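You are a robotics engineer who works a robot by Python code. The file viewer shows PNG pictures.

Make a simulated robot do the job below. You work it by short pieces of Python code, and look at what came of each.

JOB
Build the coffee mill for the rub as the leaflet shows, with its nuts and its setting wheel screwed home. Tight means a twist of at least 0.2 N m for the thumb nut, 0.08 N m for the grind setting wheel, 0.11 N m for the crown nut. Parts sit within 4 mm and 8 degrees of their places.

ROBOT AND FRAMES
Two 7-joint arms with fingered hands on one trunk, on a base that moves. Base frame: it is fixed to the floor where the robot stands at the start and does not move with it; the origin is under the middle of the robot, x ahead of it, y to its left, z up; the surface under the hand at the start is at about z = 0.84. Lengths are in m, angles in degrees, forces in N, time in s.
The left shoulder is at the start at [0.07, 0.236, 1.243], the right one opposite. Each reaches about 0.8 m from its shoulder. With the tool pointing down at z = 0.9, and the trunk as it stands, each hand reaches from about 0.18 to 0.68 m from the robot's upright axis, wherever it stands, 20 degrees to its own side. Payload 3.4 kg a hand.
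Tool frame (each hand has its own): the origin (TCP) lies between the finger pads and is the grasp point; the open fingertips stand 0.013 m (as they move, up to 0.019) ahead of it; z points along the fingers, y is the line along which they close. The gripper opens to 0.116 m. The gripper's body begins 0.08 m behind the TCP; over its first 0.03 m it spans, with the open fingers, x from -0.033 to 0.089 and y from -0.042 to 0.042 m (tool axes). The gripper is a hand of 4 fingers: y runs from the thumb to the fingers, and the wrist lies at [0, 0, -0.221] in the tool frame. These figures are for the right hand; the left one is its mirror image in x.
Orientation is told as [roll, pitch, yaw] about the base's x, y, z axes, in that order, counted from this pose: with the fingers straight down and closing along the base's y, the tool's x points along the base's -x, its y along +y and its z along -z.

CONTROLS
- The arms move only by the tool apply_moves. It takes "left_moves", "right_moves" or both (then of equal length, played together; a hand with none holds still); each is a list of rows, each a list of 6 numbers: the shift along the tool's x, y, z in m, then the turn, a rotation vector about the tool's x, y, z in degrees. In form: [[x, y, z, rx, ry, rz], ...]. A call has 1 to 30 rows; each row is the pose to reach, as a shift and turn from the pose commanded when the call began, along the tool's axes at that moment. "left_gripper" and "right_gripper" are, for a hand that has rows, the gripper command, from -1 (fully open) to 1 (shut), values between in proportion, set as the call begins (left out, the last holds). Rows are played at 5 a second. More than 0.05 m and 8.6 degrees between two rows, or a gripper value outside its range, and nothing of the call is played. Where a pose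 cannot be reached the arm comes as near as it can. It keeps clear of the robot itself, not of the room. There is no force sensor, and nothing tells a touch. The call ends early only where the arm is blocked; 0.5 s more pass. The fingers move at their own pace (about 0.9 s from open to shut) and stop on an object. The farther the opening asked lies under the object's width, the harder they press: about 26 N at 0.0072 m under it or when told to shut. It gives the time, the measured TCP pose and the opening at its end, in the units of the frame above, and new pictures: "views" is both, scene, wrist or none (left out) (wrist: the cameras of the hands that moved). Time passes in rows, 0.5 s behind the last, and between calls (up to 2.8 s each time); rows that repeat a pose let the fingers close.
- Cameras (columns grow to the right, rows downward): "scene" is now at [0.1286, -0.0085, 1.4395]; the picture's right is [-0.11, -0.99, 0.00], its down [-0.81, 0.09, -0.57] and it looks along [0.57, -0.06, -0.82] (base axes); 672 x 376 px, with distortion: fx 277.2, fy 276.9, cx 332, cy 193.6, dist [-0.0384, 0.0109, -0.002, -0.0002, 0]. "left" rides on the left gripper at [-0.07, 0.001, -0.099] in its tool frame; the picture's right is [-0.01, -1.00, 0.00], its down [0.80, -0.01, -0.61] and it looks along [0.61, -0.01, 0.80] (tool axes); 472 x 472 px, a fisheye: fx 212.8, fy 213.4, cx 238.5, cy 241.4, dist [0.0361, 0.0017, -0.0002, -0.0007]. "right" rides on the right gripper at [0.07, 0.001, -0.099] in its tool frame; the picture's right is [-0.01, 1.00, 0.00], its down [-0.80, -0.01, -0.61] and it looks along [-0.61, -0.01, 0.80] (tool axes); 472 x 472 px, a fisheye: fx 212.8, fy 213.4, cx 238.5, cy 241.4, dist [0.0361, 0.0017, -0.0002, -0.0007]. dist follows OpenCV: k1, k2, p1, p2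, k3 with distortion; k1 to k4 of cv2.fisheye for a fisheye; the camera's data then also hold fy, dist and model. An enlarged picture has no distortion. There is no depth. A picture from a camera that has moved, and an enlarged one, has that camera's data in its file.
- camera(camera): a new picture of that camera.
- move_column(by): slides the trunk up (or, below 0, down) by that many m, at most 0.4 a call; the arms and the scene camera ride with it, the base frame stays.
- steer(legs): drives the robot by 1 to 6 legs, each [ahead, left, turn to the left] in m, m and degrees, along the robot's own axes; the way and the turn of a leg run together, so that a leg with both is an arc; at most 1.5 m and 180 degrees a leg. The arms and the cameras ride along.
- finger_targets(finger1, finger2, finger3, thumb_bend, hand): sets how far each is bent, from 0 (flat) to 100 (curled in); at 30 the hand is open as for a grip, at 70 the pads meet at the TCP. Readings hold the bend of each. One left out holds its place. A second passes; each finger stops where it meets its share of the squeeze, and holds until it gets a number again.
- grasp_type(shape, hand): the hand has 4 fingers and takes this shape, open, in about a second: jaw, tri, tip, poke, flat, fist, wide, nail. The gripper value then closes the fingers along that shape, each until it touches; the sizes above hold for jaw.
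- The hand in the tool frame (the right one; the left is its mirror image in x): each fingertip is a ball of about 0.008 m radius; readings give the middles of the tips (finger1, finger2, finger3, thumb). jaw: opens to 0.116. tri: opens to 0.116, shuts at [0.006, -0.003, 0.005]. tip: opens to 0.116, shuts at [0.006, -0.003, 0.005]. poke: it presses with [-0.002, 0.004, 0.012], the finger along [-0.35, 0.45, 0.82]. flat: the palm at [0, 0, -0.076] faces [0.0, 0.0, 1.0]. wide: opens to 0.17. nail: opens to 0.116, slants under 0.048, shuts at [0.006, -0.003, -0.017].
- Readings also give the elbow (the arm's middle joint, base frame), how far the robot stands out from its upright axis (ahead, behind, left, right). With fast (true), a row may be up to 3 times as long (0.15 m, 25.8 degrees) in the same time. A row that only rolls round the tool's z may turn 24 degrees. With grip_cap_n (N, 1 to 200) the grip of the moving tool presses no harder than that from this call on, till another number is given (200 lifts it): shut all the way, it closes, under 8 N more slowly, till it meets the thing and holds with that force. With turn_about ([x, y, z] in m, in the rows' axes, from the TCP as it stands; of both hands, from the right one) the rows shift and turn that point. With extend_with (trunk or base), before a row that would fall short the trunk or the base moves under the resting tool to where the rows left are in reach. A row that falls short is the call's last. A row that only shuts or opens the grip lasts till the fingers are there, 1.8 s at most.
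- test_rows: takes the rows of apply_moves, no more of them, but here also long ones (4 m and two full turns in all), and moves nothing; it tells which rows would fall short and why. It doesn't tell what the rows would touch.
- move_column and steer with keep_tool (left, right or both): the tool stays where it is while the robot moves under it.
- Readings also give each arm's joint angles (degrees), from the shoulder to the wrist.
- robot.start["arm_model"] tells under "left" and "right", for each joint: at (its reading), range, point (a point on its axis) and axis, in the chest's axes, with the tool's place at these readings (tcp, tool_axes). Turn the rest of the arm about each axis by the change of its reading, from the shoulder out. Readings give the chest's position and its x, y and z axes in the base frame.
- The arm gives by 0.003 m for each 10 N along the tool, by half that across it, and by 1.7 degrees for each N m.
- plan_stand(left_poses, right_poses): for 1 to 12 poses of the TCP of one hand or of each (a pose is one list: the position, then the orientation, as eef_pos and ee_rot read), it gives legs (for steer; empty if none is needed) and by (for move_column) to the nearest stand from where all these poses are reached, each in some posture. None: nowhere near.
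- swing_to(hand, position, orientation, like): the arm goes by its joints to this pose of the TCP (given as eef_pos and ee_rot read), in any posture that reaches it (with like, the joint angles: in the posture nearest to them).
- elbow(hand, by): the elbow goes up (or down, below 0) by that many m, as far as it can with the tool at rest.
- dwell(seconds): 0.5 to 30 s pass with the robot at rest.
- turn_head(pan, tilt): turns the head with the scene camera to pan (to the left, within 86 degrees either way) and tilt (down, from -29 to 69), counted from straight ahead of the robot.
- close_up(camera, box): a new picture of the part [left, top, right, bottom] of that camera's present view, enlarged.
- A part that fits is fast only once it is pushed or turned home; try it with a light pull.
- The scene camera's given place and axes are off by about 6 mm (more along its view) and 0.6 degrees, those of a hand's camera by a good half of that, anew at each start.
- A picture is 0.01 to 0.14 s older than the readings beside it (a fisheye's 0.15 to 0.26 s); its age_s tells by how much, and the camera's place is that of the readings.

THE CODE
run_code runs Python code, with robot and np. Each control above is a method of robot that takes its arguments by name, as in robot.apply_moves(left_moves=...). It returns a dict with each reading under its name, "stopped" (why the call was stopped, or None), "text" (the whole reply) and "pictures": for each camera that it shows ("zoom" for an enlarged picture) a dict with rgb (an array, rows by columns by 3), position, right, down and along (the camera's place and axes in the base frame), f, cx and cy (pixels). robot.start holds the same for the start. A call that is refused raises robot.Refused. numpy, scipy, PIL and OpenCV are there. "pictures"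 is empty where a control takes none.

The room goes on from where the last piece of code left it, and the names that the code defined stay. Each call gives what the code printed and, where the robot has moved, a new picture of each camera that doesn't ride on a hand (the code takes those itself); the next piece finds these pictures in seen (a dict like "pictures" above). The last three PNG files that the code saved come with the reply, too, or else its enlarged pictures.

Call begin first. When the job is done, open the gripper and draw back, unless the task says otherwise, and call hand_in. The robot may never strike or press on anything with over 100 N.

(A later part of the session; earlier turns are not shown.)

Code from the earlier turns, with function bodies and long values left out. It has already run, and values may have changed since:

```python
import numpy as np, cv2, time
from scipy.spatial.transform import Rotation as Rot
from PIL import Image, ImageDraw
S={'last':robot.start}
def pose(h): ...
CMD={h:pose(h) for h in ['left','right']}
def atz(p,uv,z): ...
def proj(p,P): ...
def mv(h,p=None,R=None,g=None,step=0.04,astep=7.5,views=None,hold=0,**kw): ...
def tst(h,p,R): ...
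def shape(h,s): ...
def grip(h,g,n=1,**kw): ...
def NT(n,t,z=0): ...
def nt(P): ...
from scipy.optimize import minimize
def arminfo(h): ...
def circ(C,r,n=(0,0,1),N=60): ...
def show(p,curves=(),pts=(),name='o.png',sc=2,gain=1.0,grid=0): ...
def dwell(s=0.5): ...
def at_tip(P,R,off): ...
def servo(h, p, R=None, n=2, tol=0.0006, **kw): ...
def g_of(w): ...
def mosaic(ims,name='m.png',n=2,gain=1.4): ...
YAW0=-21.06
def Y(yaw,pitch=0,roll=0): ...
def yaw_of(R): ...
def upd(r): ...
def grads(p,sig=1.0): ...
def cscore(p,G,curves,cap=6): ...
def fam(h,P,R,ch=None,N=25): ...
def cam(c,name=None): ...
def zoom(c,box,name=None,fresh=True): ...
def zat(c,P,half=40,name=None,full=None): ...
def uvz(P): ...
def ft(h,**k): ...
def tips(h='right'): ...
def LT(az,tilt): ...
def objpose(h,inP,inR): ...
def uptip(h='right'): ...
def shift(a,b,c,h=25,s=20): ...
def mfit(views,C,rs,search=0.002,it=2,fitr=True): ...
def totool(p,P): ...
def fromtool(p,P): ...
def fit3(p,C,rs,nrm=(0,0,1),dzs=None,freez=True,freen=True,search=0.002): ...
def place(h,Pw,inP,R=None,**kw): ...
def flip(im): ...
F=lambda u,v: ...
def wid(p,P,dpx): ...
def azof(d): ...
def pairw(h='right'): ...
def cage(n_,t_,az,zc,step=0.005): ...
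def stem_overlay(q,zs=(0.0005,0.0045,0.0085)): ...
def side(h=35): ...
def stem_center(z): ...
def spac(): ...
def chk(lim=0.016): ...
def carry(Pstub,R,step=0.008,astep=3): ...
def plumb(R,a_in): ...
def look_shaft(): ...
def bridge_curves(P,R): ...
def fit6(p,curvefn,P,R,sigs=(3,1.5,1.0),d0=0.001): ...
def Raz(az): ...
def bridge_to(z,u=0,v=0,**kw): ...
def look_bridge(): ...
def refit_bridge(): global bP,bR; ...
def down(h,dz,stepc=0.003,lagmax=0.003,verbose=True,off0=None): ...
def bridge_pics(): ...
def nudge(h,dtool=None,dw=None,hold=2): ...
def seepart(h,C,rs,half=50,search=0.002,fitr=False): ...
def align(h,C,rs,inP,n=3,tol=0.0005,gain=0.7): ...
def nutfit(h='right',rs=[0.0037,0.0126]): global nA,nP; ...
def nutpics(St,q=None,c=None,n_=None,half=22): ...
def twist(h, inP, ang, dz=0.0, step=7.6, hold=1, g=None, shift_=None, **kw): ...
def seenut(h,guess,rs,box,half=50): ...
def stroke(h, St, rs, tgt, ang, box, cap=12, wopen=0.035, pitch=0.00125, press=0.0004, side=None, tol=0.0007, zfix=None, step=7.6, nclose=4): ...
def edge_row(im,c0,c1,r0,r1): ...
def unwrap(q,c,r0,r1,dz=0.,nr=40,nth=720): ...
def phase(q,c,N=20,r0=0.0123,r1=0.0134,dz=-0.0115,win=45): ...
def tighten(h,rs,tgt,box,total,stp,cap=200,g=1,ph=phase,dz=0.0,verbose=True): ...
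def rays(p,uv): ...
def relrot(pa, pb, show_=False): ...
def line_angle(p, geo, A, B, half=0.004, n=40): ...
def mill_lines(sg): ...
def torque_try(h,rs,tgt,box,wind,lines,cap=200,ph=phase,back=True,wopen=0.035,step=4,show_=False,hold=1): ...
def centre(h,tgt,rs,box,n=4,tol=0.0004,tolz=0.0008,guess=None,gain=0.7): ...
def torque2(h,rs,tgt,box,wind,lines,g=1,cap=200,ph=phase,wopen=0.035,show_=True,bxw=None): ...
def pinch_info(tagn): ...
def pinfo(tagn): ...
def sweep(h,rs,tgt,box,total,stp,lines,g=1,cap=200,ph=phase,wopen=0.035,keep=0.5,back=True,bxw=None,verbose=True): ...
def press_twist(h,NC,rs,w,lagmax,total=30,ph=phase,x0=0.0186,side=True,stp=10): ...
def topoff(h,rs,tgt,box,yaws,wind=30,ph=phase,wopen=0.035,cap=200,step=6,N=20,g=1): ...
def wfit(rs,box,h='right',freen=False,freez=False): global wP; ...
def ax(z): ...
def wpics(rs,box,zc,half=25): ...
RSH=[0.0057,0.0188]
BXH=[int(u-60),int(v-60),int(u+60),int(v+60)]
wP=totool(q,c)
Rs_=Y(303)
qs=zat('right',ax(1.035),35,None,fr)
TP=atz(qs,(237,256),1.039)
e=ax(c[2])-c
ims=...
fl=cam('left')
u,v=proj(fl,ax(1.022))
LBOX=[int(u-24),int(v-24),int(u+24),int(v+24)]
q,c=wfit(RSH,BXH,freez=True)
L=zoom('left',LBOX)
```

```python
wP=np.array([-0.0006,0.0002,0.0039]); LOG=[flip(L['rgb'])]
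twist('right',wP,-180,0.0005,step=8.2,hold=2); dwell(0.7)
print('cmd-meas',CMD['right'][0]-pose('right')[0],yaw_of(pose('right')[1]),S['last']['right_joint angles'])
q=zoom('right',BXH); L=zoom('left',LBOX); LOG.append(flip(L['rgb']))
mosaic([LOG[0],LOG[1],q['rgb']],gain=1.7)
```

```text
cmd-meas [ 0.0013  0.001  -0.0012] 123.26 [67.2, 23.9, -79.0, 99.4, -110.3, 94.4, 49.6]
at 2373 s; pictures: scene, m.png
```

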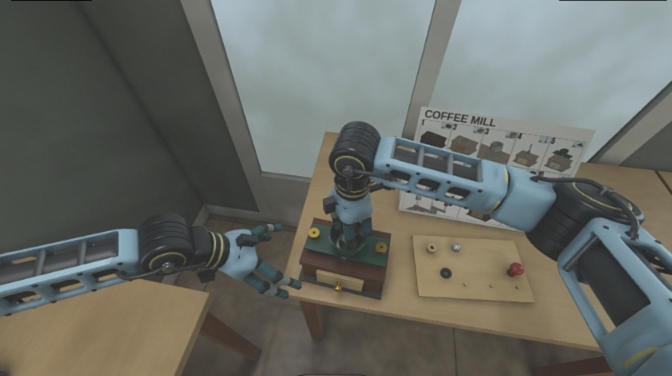

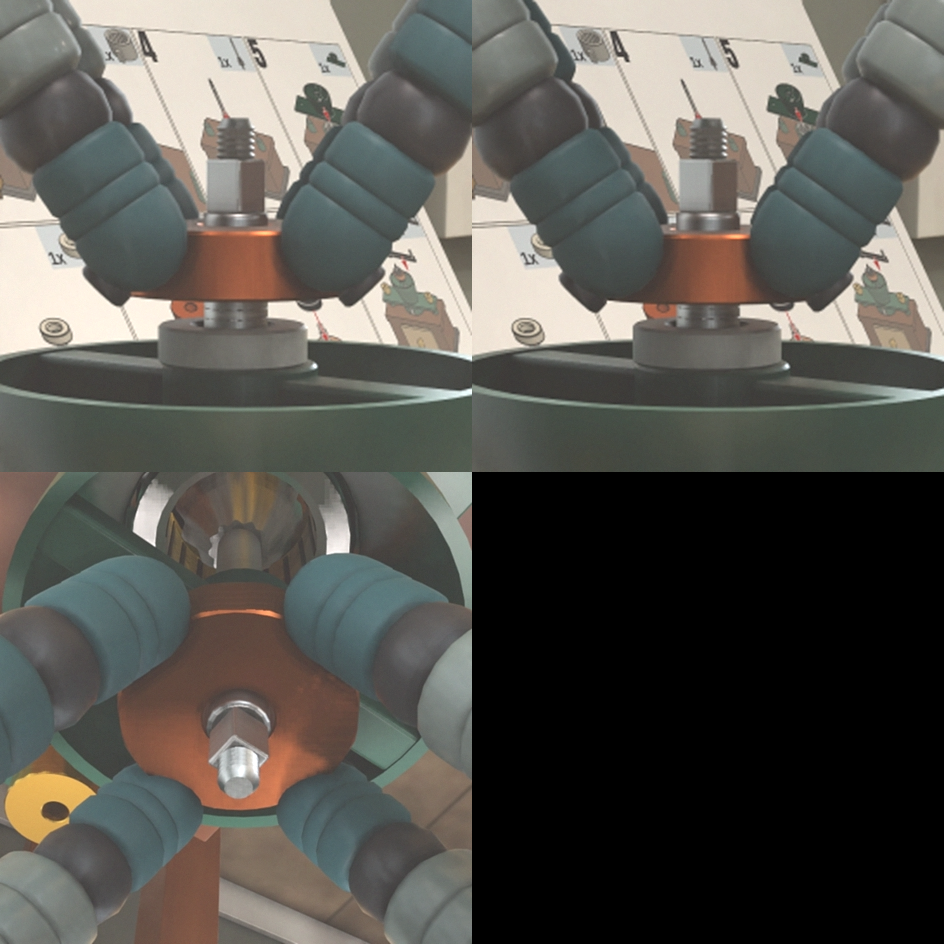

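```python
def wstroke(ang=170,cap=10,wopen=0.036,dz=0.0005,z=None,y0=300):
    grip('right',g_of(wopen),3)
    twist('right',wP,(y0-yaw_of(CMD['right'][1]))%360,0,step=8.4,hold=1)
    servo('right',at_tip(ax(z),CMD['right'][1],wP),n=2,tol=0.0008)
    im=flip(zoom('left',LBOX)['rgb']); LOG.append(im)
    grip('right',1,5,grip_cap_n=cap); w=S['last']['right_grip_width']
    twist('right',wP,-ang,dz,step=8.2,hold=2)
    print('row',round(edge_row(im,222,256,285,345),2),'w',w,S['last']['right_grip_width'],'lag',round((yaw_of(pose('right')[1])-yaw_of(CMD['right'][1])),2),'z',pose('right')[0][2])
print([edge_row(im,222,256,285,345) for im in LOG], pose('right')[0][2])
zt=pose('right')[0][2]-0.0039-0.001
for i in range(4):
    wstroke(z=zt); zt-=0.00047
mosaic(LOG[-4:],gain=1.7)
```

```text
[np.float64(298.98981395882805), np.float64(302.1887643926534)] 1.0256
row 303.66 w 0.0196 0.0192 lag 0.06 z 1.0229
row 304.08 w 0.0182 0.0181 lag -0.04 z 1.0246
row 304.2 w 0.0169 0.0163 lag -0.14 z 1.0245
row 304.15 w 0.0165 0.0154 lag -0.14 z 1.023
at 2435 s; pictures: scene, m.png
```

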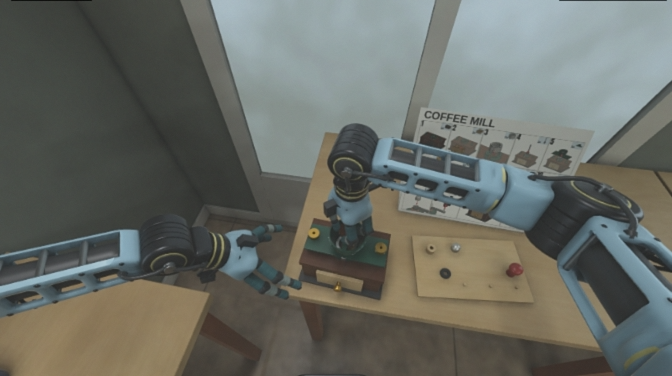

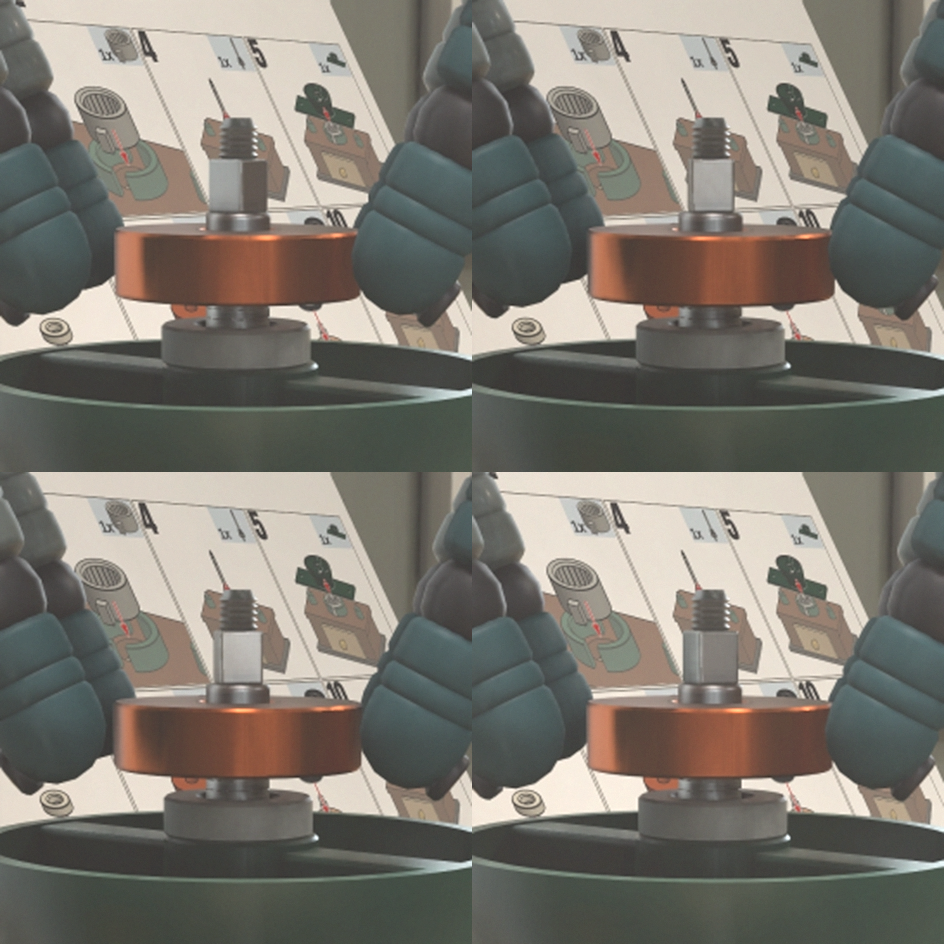

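```python
def wstroke(ang=170,cap=200,wopen=0.036,dz=0.0005,z=None,y0=300,press=0.005,step=8.2,pics=None):
    grip('right',g_of(wopen),3)
    twist('right',wP,(y0-yaw_of(CMD['right'][1])+60)%360-60,0,step=8.4,hold=1)
    servo('right',at_tip(ax(z),CMD['right'][1],wP),n=2,tol=0.0008)
    im=flip(zoom('left',LBOX)['rgb']); LOG.append(im)
    grip('right',1,5,grip_cap_n=cap); w=S['last']['right_grip_width']; z0=pose('right')[0][2]
    if press: mv('right',CMD['right'][0]-[0,0,press],step=0.003)
    z1=pose('right')[0][2]
    twist('right',wP,-ang,dz,step=step,hold=2)
    print('row',round(edge_row(im,222,256,285,345),2),'w',w,S['last']['right_grip_width'],'lag',round((yaw_of(pose('right')[1])-yaw_of(CMD['right'][1])),2),'z',z0,z1,pose('right')[0][2])
    if pics is not None: pics.append(flip(zoom('left',LBOX)['rgb']))
    if press: mv('right',CMD['right'][0]+[0,0,press],step=0.003)
P_=[]
for i in range(2): wstroke(z=1.0215,press=0.006,pics=P_)
mosaic([LOG[-2],P_[0],LOG[-1],P_[1]],gain=1.7)
```

```text
row 304.73 w 0.0169 0.0162 lag 0.06 z 1.0233 1.0227 1.0205
row 310.47 w 0.0162 0.0162 lag 0.26 z 1.0283 1.0281 1.0266
at 2469 s; pictures: scene, m.png
```

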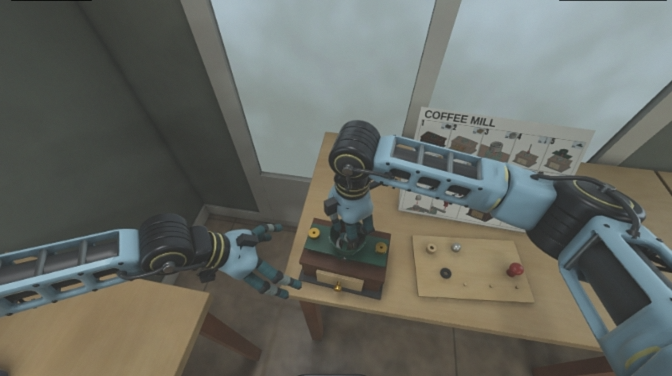

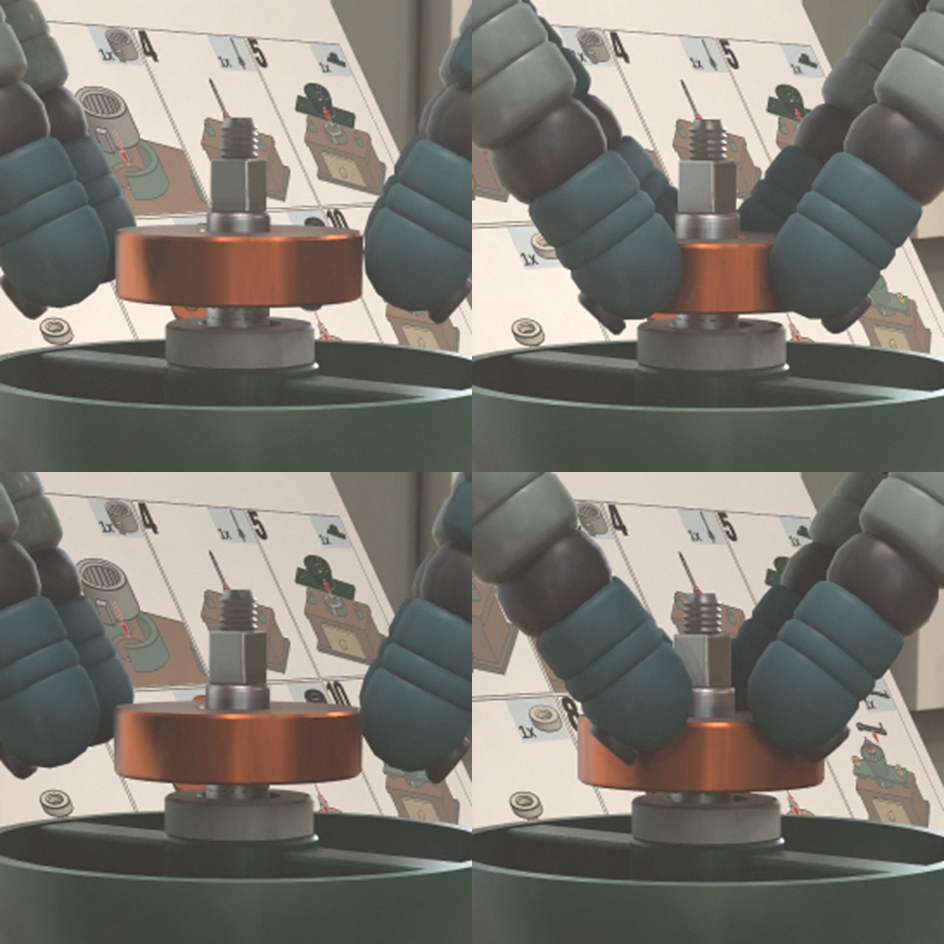

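```python
def servo2(h,p,n=3,tol=0.0008,gain=0.7):
    for k in range(n):
        dwell(0.5); e=np.array(p)-pose(h)[0]
        if np.linalg.norm(e)<tol: break
        mv(h,CMD[h][0]+e*gain,hold=1)
    return pose(h)[0]-p
def wstroke(ang=170,cap=200,wopen=0.036,dz=0.0008,z=None,y0=300,press=0.005,step=8.2,pics=None):
    grip('right',g_of(wopen),3)
    twist('right',wP,(y0-yaw_of(CMD['right'][1])+60)%360-60,0,step=8.4,hold=1)
    servo2('right',at_tip(ax(z),CMD['right'][1],wP))
    im=flip(zoom('left',LBOX)['rgb']); LOG.append(im)
    grip('right',1,5,grip_cap_n=cap); w=S['last']['right_grip_width']; z0=pose('right')[0][2]
    if press: mv('right',CMD['right'][0]-[0,0,press],step=0.003)
    z1=pose('right')[0][2]
    twist('right',wP,-ang,dz,step=step,hold=2)
    print('row',round(edge_row(im,222,256,300,350),2),'w',w,S['last']['right_grip_width'],'lag',round((yaw_of(pose('right')[1])-yaw_of(CMD['right'][1])),2),'z',z0,z1,pose('right')[0][2])
    if pics is not None: pics.append(flip(zoom('left',LBOX)['rgb']))
    if press: mv('right',CMD['right'][0]+[0,0,press],step=0.003)
P_=[]
wstroke(z=1.0190,press=0.005,pics=P_); wstroke(z=1.0183,press=0.005,pics=P_)
mosaic([LOG[-2],P_[0],LOG[-1],P_[1]],gain=1.7)
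```

```text
row 315.3 w 0.016 0.0159 lag -0.04 z 1.0224 1.0221 1.0213
row 319.71 w 0.0151 0.0157 lag -0.14 z 1.0204 1.021 1.0199
at 2505 s; pictures: scene, m.png
```

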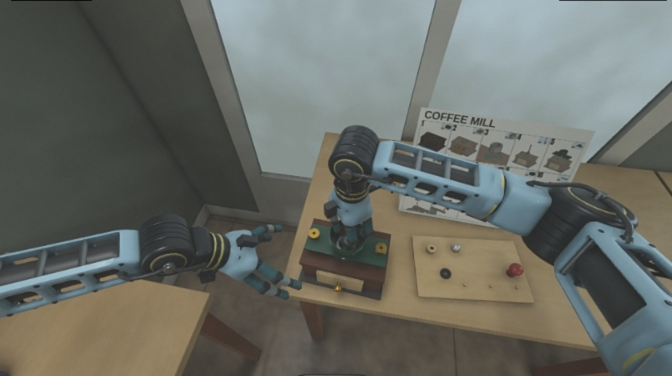

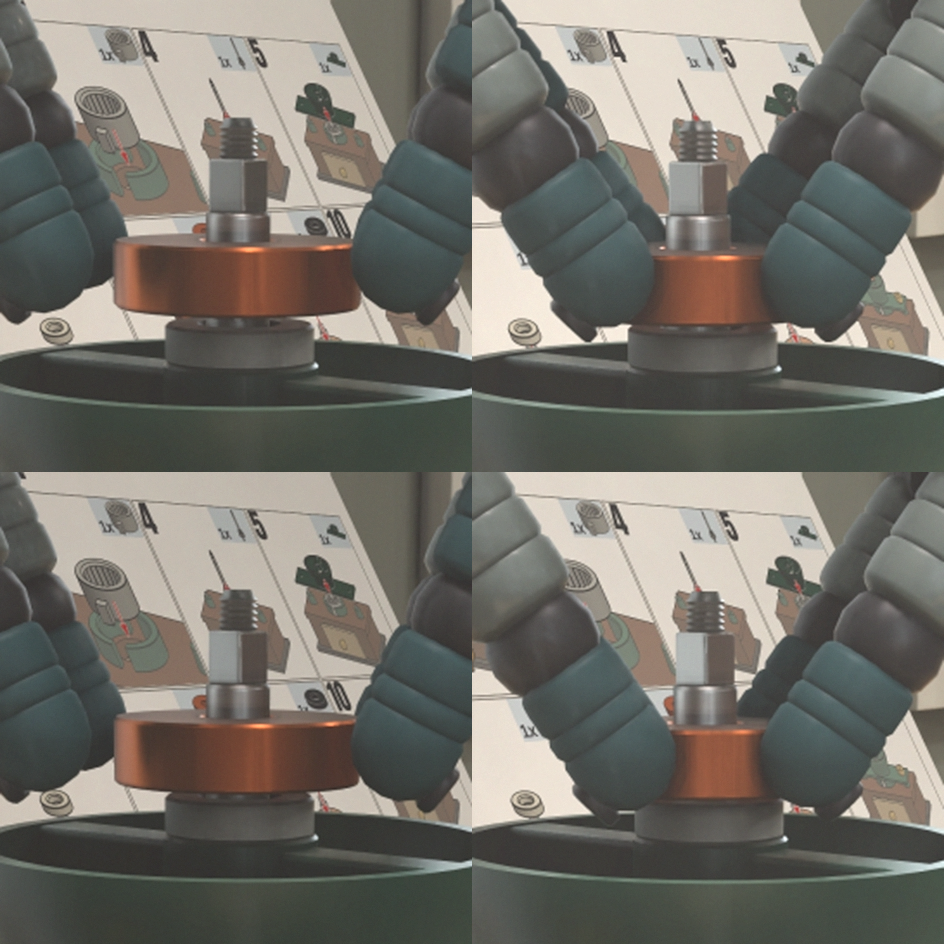

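```python
P_=[]
wstroke(z=1.0178,press=0.005,pics=P_); wstroke(z=1.0172,press=0.005,pics=P_,ang=160)
mosaic([LOG[-2],P_[0],LOG[-1],P_[1]],gain=1.7)
```

```text
row 324.86 w 0.0188 0.0188 lag 0.06 z 1.0206 1.0199 1.0195
row 329.24 w 0.0176 0.0176 lag 0.16 z 1.0215 1.0199 1.0194
at 2542 s; pictures: scene, m.png
```

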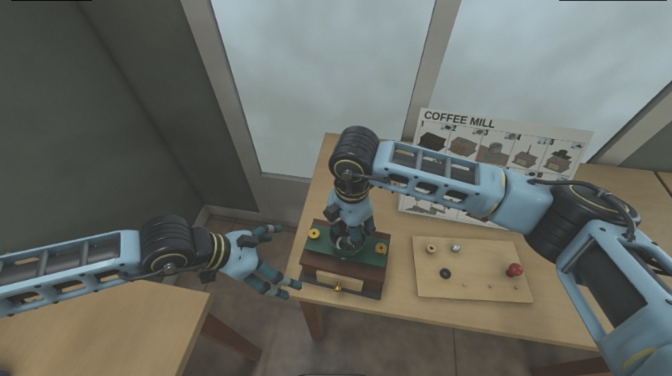

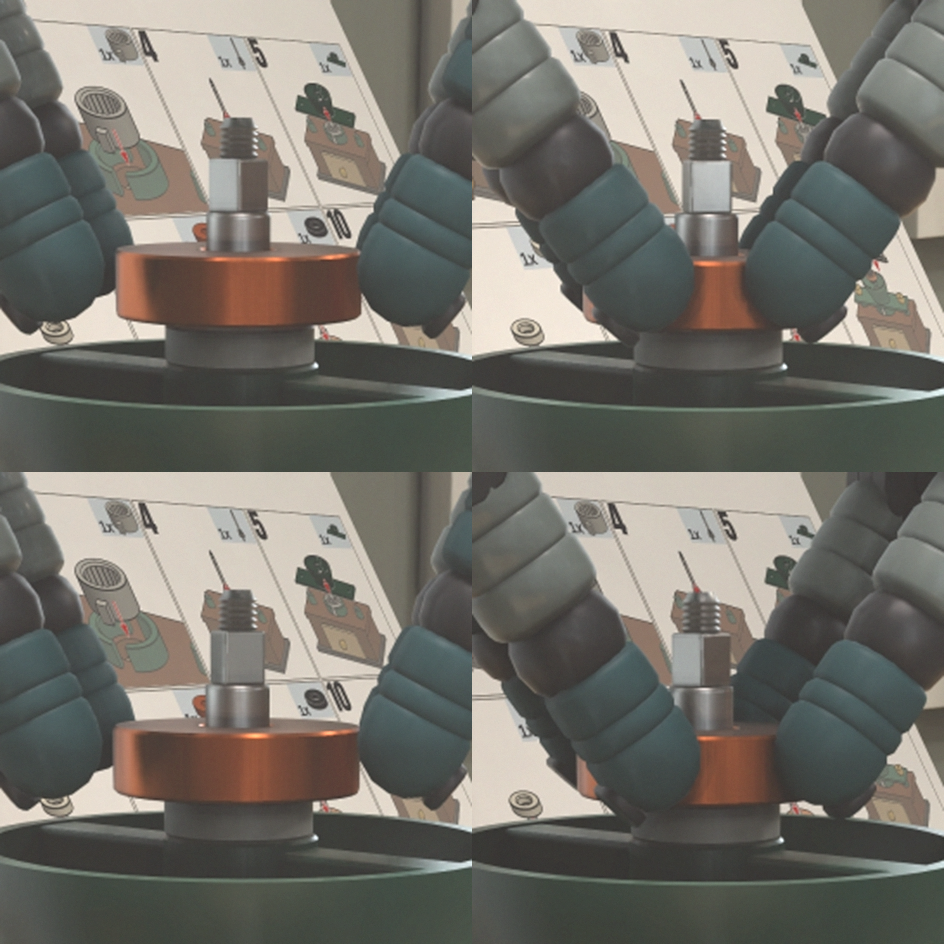

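```python
def regrip(z,y0=310,cap=200,wopen=0.036):
    grip('right',g_of(wopen),3)
    twist('right',wP,(y0-yaw_of(CMD['right'][1])+60)%360-60,0,step=8.4,hold=1)
    servo2('right',at_tip(ax(z),CMD['right'][1],wP))
    im=flip(zoom('left',LBOX)['rgb']); LOG.append(im); print('row',round(edge_row(im,222,256,300,350),2))
    grip('right',1,5,grip_cap_n=cap)
regrip(1.017,320)
mv('right',CMD['right'][0]-[0,0,0.007],step=0.003); dwell(0.5)
ims=[]
for k in range(6):
    if k: twist('right',wP,-15,0,hold=2); dwell(0.5)
    ims.append(zoom('right',[208,205,268,265])['rgb'] if False else zat('right',ax(1.0325),22)['rgb']); ims.append(flip(zoom('left',LBOX)['rgb']))
mv('right',CMD['right'][0]+[0,0,0.007],step=0.003)
ims2=[np.array(Image.fromarray(np.array(i)).resize((236,236))) if j%2==0 else np.array(i)[110:346,118:354] for j,i in enumerate(ims)]
mosaic(ims2[0::2]+ims2[1::2],n=6,gain=1.6)
```

```text
row 328.58
at 2565 s; pictures: scene, m.png
```

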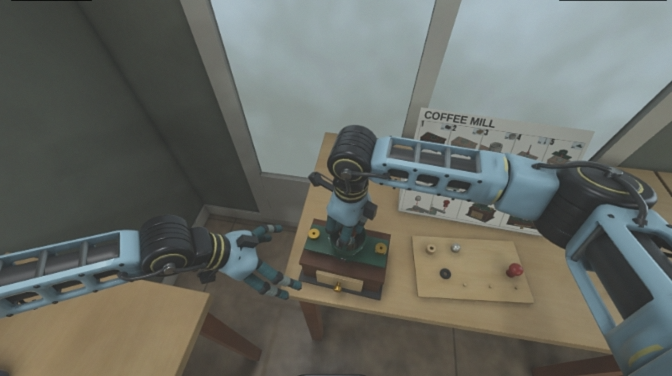

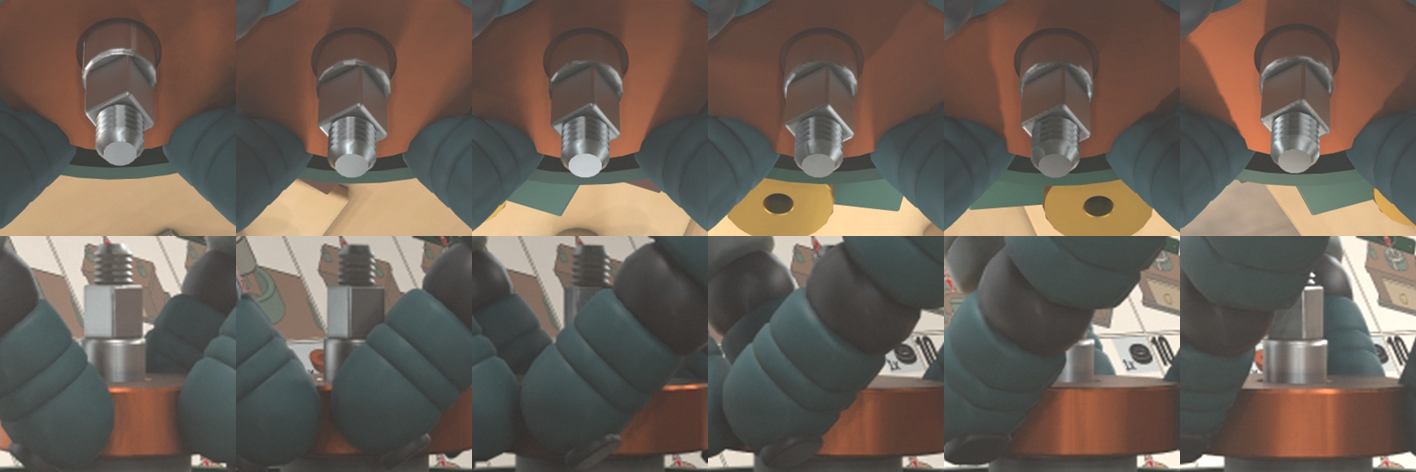

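```python
grip('right',g_of(0.04),4); mv('right',CMD['right'][0]+[0,0,0.05],step=0.015)
dwell(0.6); A=flip(zoom('left',LBOX)['rgb']); print(edge_row(A,222,256,300,350))
mv('left',NT(0.36,0.49,1.03))
shape('left','poke'); dwell(0.6); tips('left')
s=zat('scene',pose('left')[0]-0.03*pose('left')[1][:,2],55); fl=cam('left')
mosaic([A,fl['rgb'],np.array(Image.fromarray(s['rgb']).resize((839,472)))[:,183:655]],gain=1.5)
```

```text
328.4693966914517
left w 0.0 [73.0, 73.0, 73.0, 30.0] [[-0.0193, 0.0118, -0.0206], [0.0195, 0.0129, -0.0209], [0.0189, -0.0127, -0.0203], [-0.0021, 0.0003, 0.0061]]
at 2573 s; pictures: scene, m.png
```

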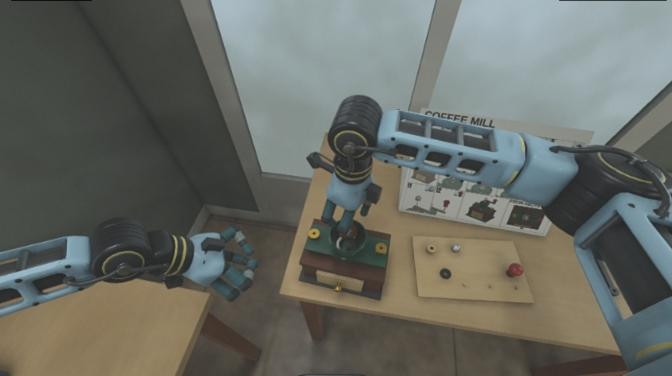

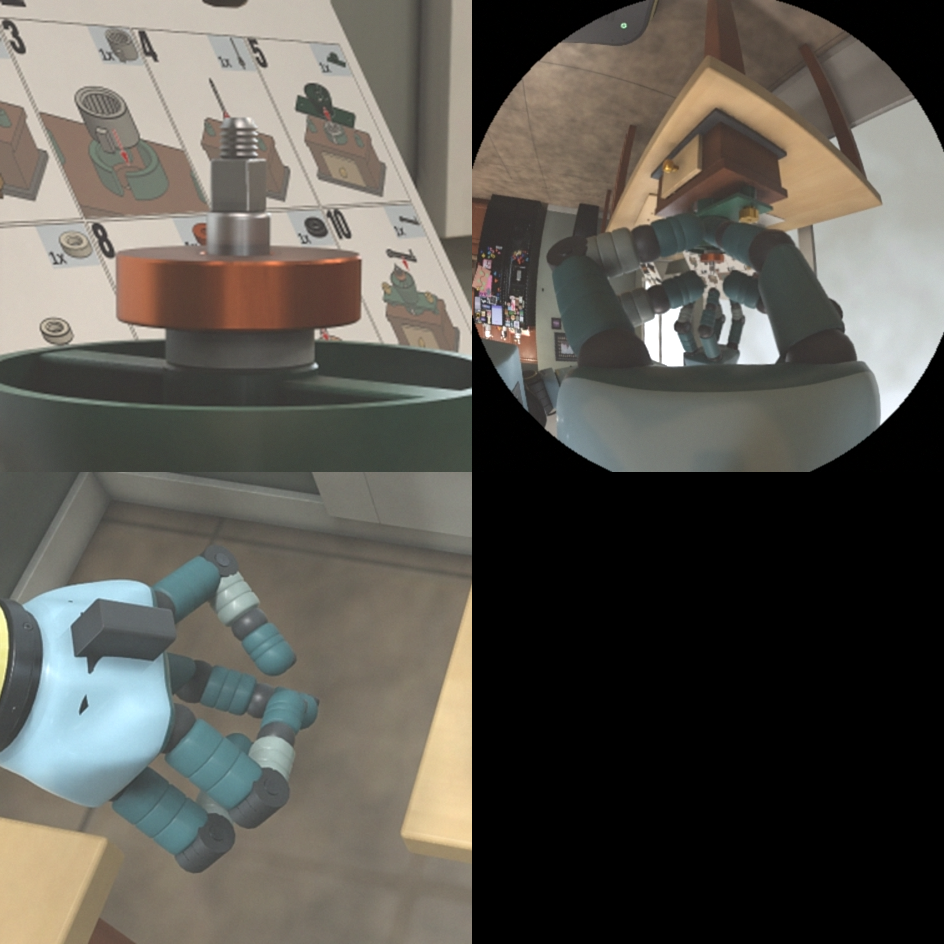

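```python
shape('left','jaw')
def dirv(az): a=np.radians(az+YAW0); return np.array([np.cos(a),np.sin(a),0])
def seg(A,B,n=10): return np.linspace(A,B,n)
def square_curves(C,az,cam_,a=0.00325,z0=1.0255,z1=1.0325):
    cs=[np.r_[C[:2],z1]+a*np.sqrt(2)*dirv(az+45+90*k) for k in range(4)]; out=[]; d=cam_-C; d[2]=0; d/=np.linalg.norm(d)
    for k in range(4):
        nrm=dirv(az+90*(k+1))
        if nrm@d>-0.3: out.append(seg(cs[k],cs[(k+1)%4]))
        if nrm@d>0.1: out.append(seg(cs[k],cs[(k+1)%4])-[0,0,z1-z0])
        if dirv(az+45+90*k)@d>-0.5: out.append(seg(cs[k],cs[k]-[0,0,z1-z0]))
    return out
def fit_square(q,C,search=0.0015):
    best=[]
    G=grads(q,2.5)
    for az in np.arange(0,90,7.5):
        for dx in np.arange(-search,search+1e-6,0.0005):
            for dy in np.arange(-search,search+1e-6,0.0005):
                best.append((cscore(q,G,square_curves(C+[dx,dy,0],az,q['position'])),az,dx,dy))
    best.sort(reverse=True); G=grads(q,1.2); res=[]
    for b in best[:4]:
        x=np.array([b[1]/1e4,b[2],b[3]])
        o=minimize(lambda x:-cscore(q,G,square_curves(C+[x[1],x[2],0],x[0]*1e4,q['position'])),x,method='Nelder-Mead',options=dict(initial_simplex=x+np.vstack([np.zeros(3),np.eye(3)*0.0002]),xatol=1e-5,fatol=1e-4)); res.append((o.fun,o.x))
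    f_,x=min(res,key=lambda r:r[0]); return C+[x[1],x[2],0],(x[0]*1e4)%90,-f_
mv('right',at_tip(ax(1.062),Y(200),[0.0,0,0]),Y(200)); mv('right',at_tip(ax(1.062),Y(125),[0.01,0,0]),Y(125)); dwell(0.7)
qs=zat('right',ax(1.03),24); Cs,azq,sc=fit_square(qs,ax(1.0325)); print(uvz(Cs),azq,sc)
show(qs,square_curves(Cs,azq,qs['position']),gain=1.5)
for roll in (0,180):
    R=Y(125,80)@Rot.from_euler('z',roll,degrees=True).as_matrix(); off=np.array([0.019 if roll else -0.019,0,0.004])
    P=at_tip(ax(1.0135),R,off); f_=fam('left',P,R,N=14); print(roll,nt(P),nt(P+R@[-0.07,0,-0.099]),[(x[0],x[1].tolist(),np.round(x[2],2).tolist()) for x in f_[:4]])
print(S['last']['left_joint angles'])
```

```text
[0.0001 0.0005 1.0325] 9.971699375640897 1.1399194031946864
0 [0.4701 0.3191 1.0329] [0.4072 0.4089 0.9812] [(35, [34.0, 45.0, -77.0, 109.0, 29.0, 4.0, -74.0], [0.16, 0.72, 1.16]), (35, [14.0, 38.0, -52.0, 109.0, -83.0, 14.0, 25.0], [0.11, 0.69, 1.12]), (35, [26.0, 43.0, -67.0, 109.0, -53.0, 5.0, 3.0], [0.14, 0.71, 1.14]), (35, [-8.0, 12.0, -22.0, 109.0, 76.0, -44.0, -159.0], [0.05, 0.57, 1.06])]
180 [0.4701 0.3191 1.0329] [0.4211 0.389  1.119 ] [(35, [63.0, 44.0, -110.0, 109.0, 89.0, 21.0, 60.0], [0.22, 0.73, 1.23]), (35, [29.0, 44.0, -70.0, 109.0, -32.0, 4.0, 163.0], [0.15, 0.72, 1.15]), (35, [60.0, 45.0, -106.0, 109.0, -92.0, -19.0, -120.0], [0.21, 0.73, 1.22]), (35, [7.0, 33.0, -44.0, 109.0, 91.0, -21.0, 26.0], [0.09, 0.67, 1.1])]
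[50.3, 84.1, -80.7, 137.0, -102.4, 34.1, 69.7]
at 2579 s; pictures: scene, o.png
```

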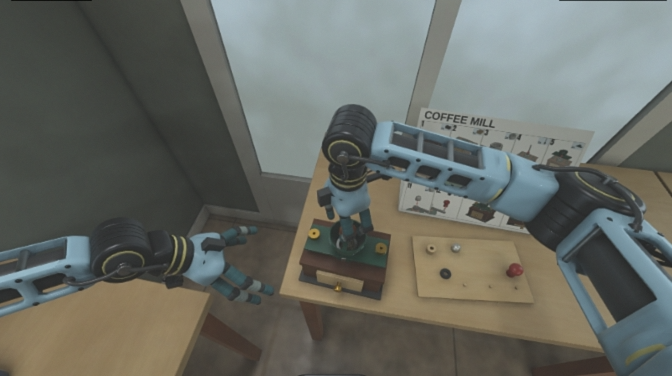

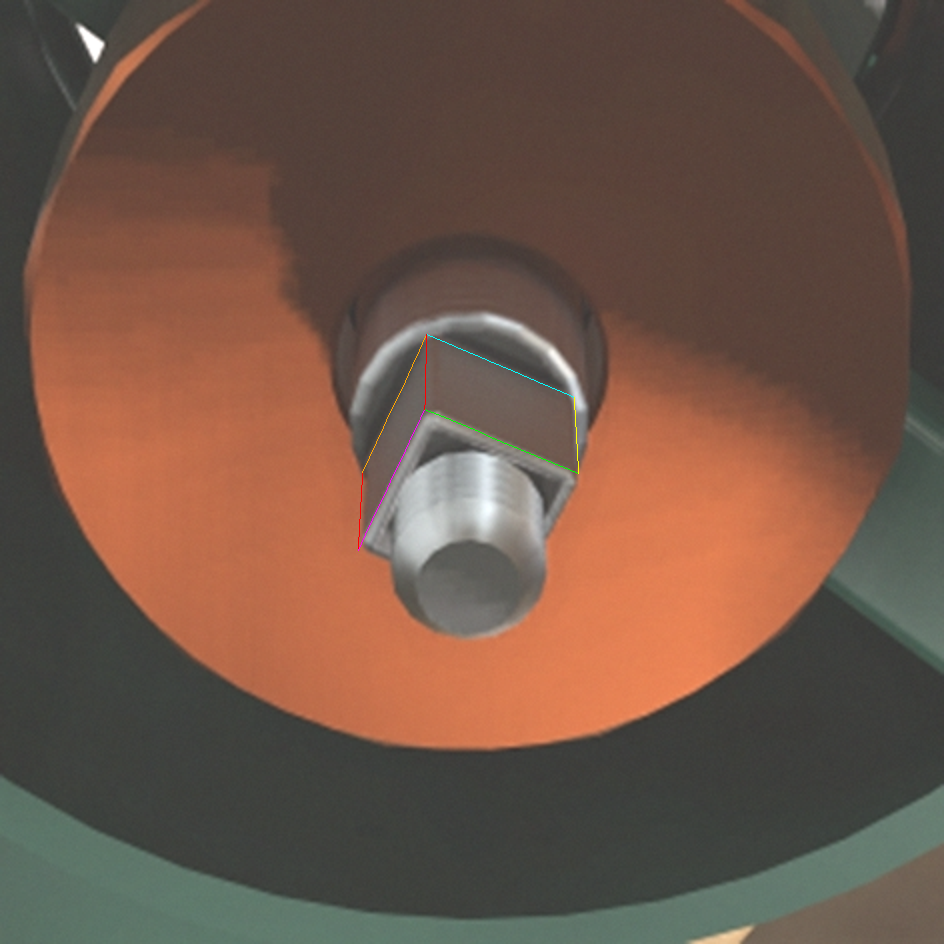

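```python
mv('right',at_tip(ax(1.11),Y(100),[-0.0185,0,0.004]),Y(100),g=g_of(0.012))
RL=LT(305,80); LOWL=np.array([0.0188,0,0.0045])
Ppre=at_tip(ax(1.0135),RL,LOWL)-0.10*RL[:,2]+[0,0,0.02]; print(nt(Ppre))
mv('left',NT(0.37,0.46,1.06),Y(125,50))
R1=Y(125,55)@Rot.from_euler('z',-90,degrees=True).as_matrix(); R1b=Y(125,55)@Rot.from_euler('z',90,degrees=True).as_matrix()
print(S['last']['left_joint angles'])
mv('left',None,Y(125,55)@Rot.from_euler('z',-30,degrees=True).as_matrix()); print(S['last']['left_joint angles'])
```

```text
[0.4133 0.4002 1.0702]
[49.0, 84.7, -80.0, 140.0, -104.6, 24.1, 74.8]
[45.5, 85.9, -80.5, 138.6, -97.6, 16.4, 94.7]
at 2584 s; pictures: scene
```

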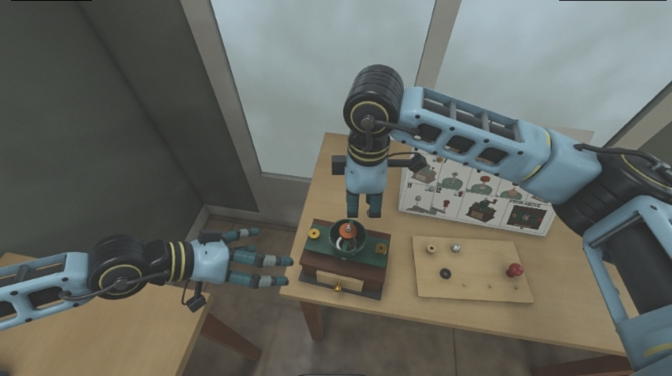

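```python
for a in (40,110,180):
    mv('left',NT(0.385,0.44,1.07),Y(125,55)@Rot.from_euler('z',a,degrees=True).as_matrix()); print(S['last']['left_joint angles'])
mv('left',Ppre,RL); dwell(0.7); arminfo('left')
ft('left',finger2=50,finger3=50); dwell(0.5); tips('left')
fl=cam('left'); fr=cam('right')
mosaic([show(fl,[circ(ax(1.018),0.0188)],name=None,sc=1),fr['rgb']],gain=1.5)
```

```text
[47.5, 80.7, -79.4, 138.5, -109.0, 19.8, 38.7]
[58.8, 81.1, -90.3, 138.7, -108.1, 18.9, -31.1]
[61.4, 81.1, -93.1, 138.6, -107.8, 18.3, -101.2]
tcp [0.4122 0.3989 1.0695] wrist [0.2851 0.5794 1.1081] elbow [0.0367 0.7453 1.1688] clr 0.591 [-5.0, 56.8, -34.0, 124.9, -58.7, 17.8, -173.7]
left w 0.1163 [30.0, 49.0, 49.0, 30.0] [[-0.0189, 0.065, 0.0051], [0.0184, 0.038, 0.0045], [0.0184, -0.0387, 0.0048], [-0.0179, -0.066, 0.0054]]
at 2596 s; pictures: scene, m.png
```

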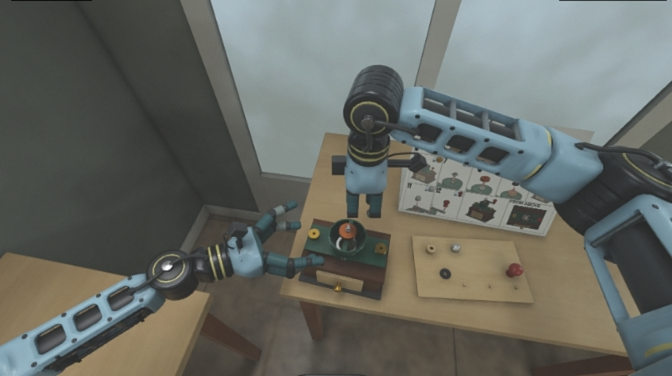

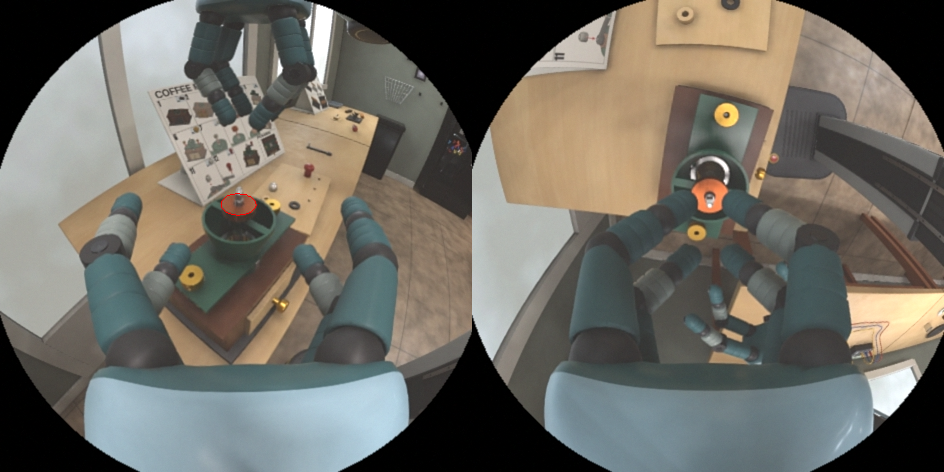

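```python
r=upd(robot.elbow(hand='left',by=0.09)); dwell(0.5); arminfo('left')
Pg=at_tip(ax(1.0140),RL,LOWL)
tst('left',Pg,RL)
mv('left',Pg-0.04*RL[:,2]+[0,0,0.006],step=0.015); dwell(0.5); arminfo('left')
mv('left',Pg+[0,0,0.005],step=0.008); servo2('left',Pg+[0,0,0.004]); dwell(0.6); arminfo('left')
fl=cam('left'); ql=zat('left',ax(1.018),50,None,fl); c,n_,sc=fit3(ql,ax(1.018),[0.0188],freen=False,freez=False); print(uvz(c),totool(ql,c),sc)
s=zat('scene',ax(1.018),40)
mosaic([fl['rgb'],show(ql,[circ(c,0.0188)],name=None,sc=1),np.array(Image.fromarray(s['rgb']).resize((839,472)))[:,183:655],cam('right')['rgb']],gain=1.5)
```

```text
tcp [0.4122 0.3989 1.0695] wrist [0.2851 0.5794 1.1081] elbow [0.0367 0.7453 1.1688] clr 0.591 [-5.0, 56.8, -34.0, 124.9, -58.7, 17.8, -173.7]
every row is in reach
left fingertips at the last pose, as now bent (base frame): [[0.617, 0.137, 1.051], [0.589, 0.136, 1.014], [0.516, 0.118, 1.013], [0.49, 0.106, 1.05]]
tcp [0.448  0.3503 1.048 ] wrist [0.3201 0.5306 1.0852] elbow [0.0741 0.7061 1.1249] clr 0.527 [4.9, 44.1, -43.3, 116.3, -78.7, 17.7, -159.0]
tcp [0.4697 0.3193 1.0374] wrist [0.3418 0.4989 1.0756] elbow [0.1029 0.6849 1.1112] clr 0.489 [11.3, 37.8, -49.4, 110.4, -86.0, 16.2, -152.9]
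[-0.0002  0.0001  1.018 ] [ 0.0185 -0.0004  0.0056] 1.7165426947710696
at 2605 s; pictures: scene, m.png
```

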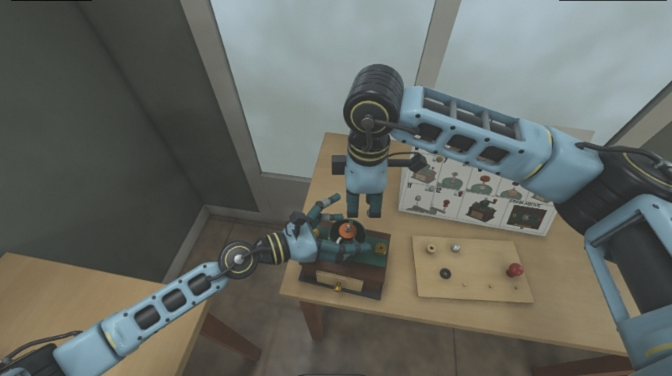

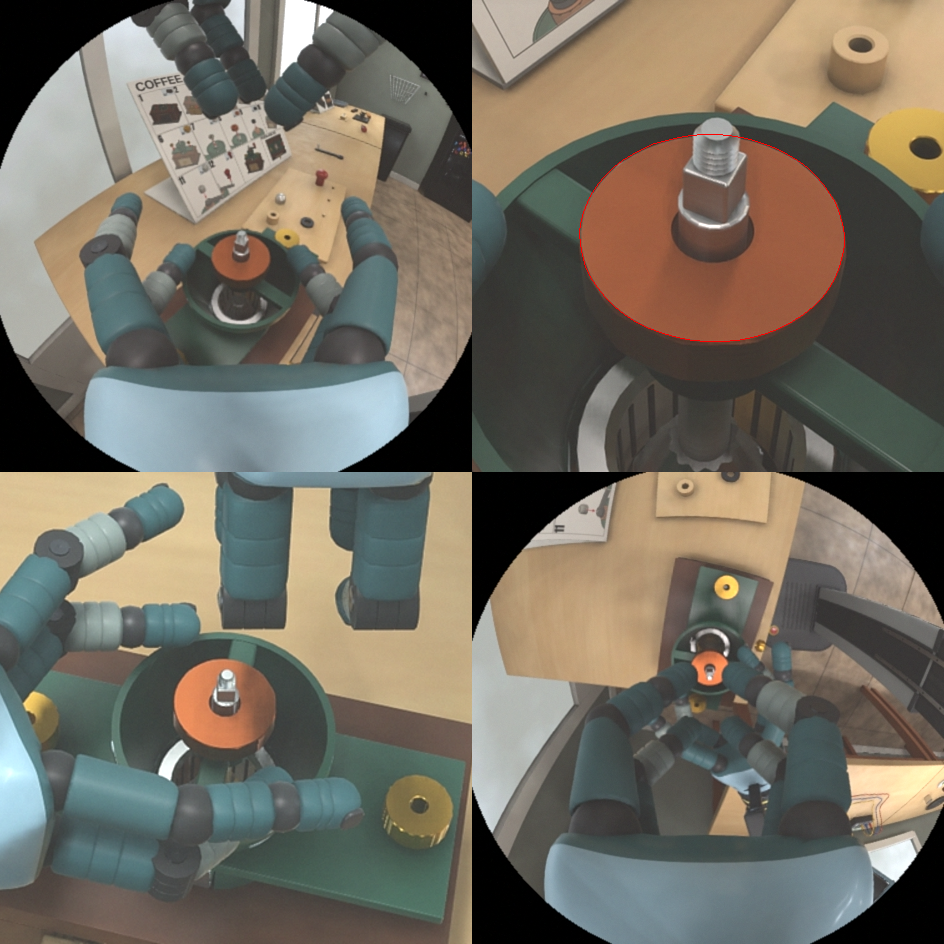

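```python
nudge('left',dw=np.array([0,0,-0.0042])+0.001*dirv(305))
ql=zat('left',ax(1.018),50); c,n_,sc=fit3(ql,ax(1.018),[0.0188],freen=False,freez=False); print(totool(ql,c),sc,pose('left')[0][2])
ft('left',finger2=54,finger3=54); dwell(0.5); tips('left')
p_before=pose('left')[0].copy()
ft('left',finger2=75,finger3=75); dwell(0.8); tips('left'); print('moved',RL.T@(pose('left')[0]-p_before))
fl=cam('left'); ql=zat('left',ax(1.018),50,None,fl); c,n_,sc=fit3(ql,ax(1.018),[0.0188],freen=False,freez=False); print(uvz(c),totool(ql,c),sc)
s=zat('scene',ax(1.018),30)
mosaic([show(ql,[circ(c,0.0188)],name=None,sc=1),np.array(Image.fromarray(s['rgb']).resize((839,472)))[:,183:655]],gain=1.5)
```

```text
[ 0.0134 -0.0001  0.0042] 1.7788040083618857 1.0322
left w 0.1163 [30.0, 54.0, 54.0, 30.0] [[-0.0189, 0.065, 0.0051], [0.0182, 0.0312, 0.0049], [0.0183, -0.0312, 0.0054], [-0.0179, -0.066, 0.0054]]
left w 0.1163 [30.0, 59.0, 59.0, 30.0] [[-0.0189, 0.065, 0.0051], [0.0187, 0.0249, 0.0046], [0.019, -0.0243, 0.0049], [-0.0179, -0.066, 0.0054]]
moved [0. 0. 0.]
[-0.0004  0.0006  1.018 ] [ 0.0135 -0.0001  0.0039] 1.8423873556651145
at 2610 s; pictures: scene, m.png
```

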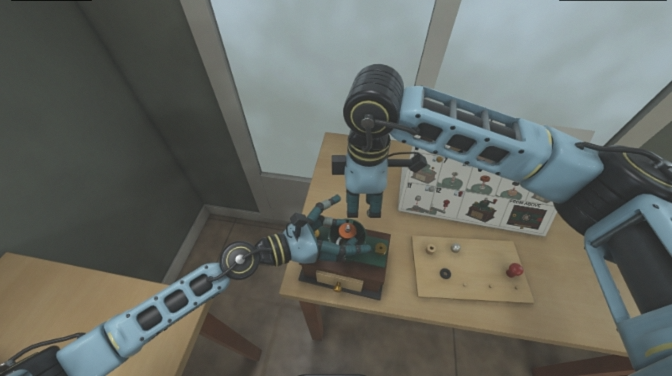

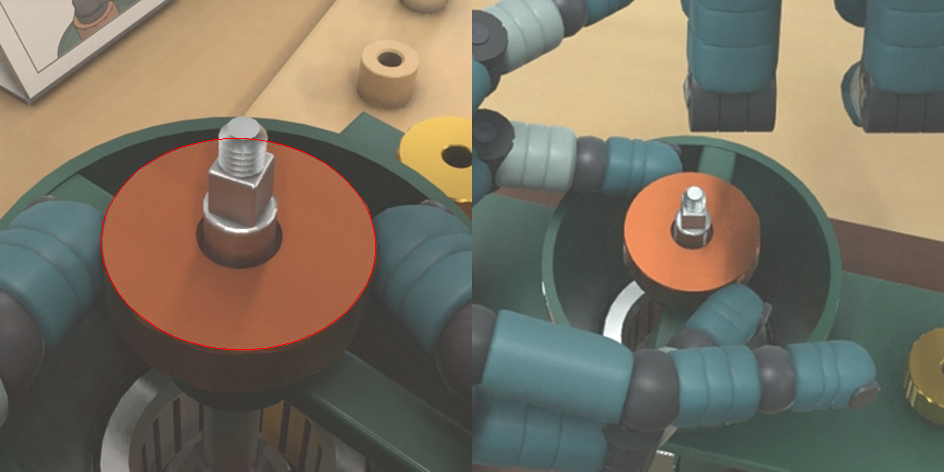

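```python
ql=zat('left',ax(1.03),30); Cs,azq,sc=fit_square(ql,ax(1.0325)); print(uvz(Cs),azq,sc); SQ0=azq
LOWR=np.array([-0.0187,0,0.004]); Rq=Y(100)
tst('right',at_tip(ax(1.030),Rq,LOWR),Rq)
mv('right',at_tip(ax(1.075),Rq,LOWR),Rq,step=0.01)
mv('right',at_tip(ax(1.052),Rq,LOWR),Rq,step=0.006); servo2('right',at_tip(ax(1.052),Rq,LOWR)); dwell(0.6); tips('right')
fl=cam('left'); fr=cam('right'); s=zat('scene',ax(1.07),60); qr=zat('right',ax(1.04),40,None,fr)
mosaic([fl['rgb'],fr['rgb'],np.array(Image.fromarray(s['rgb']).resize((839,472)))[:,183:655],show(qr,[circ(ax(1.039),0.002)],name=None,sc=1)],gain=1.5)
```

```text
[-0.0007  0.0009  1.0325] 11.804410392841756 1.244744619018442
every row is in reach
right fingertips at the last pose, as now bent (base frame): [[0.531, 0.092, 1.029], [0.539, 0.13, 1.028], [0.566, 0.124, 1.028], [0.559, 0.087, 1.028]]
right w 0.0125 [66.0, 66.0, 66.0, 66.0] [[0.0187, 0.0136, 0.0042], [-0.0193, 0.0139, 0.005], [-0.0187, -0.0144, 0.0051], [0.0188, -0.0136, 0.0054]]
at 2616 s; pictures: scene, m.png
```

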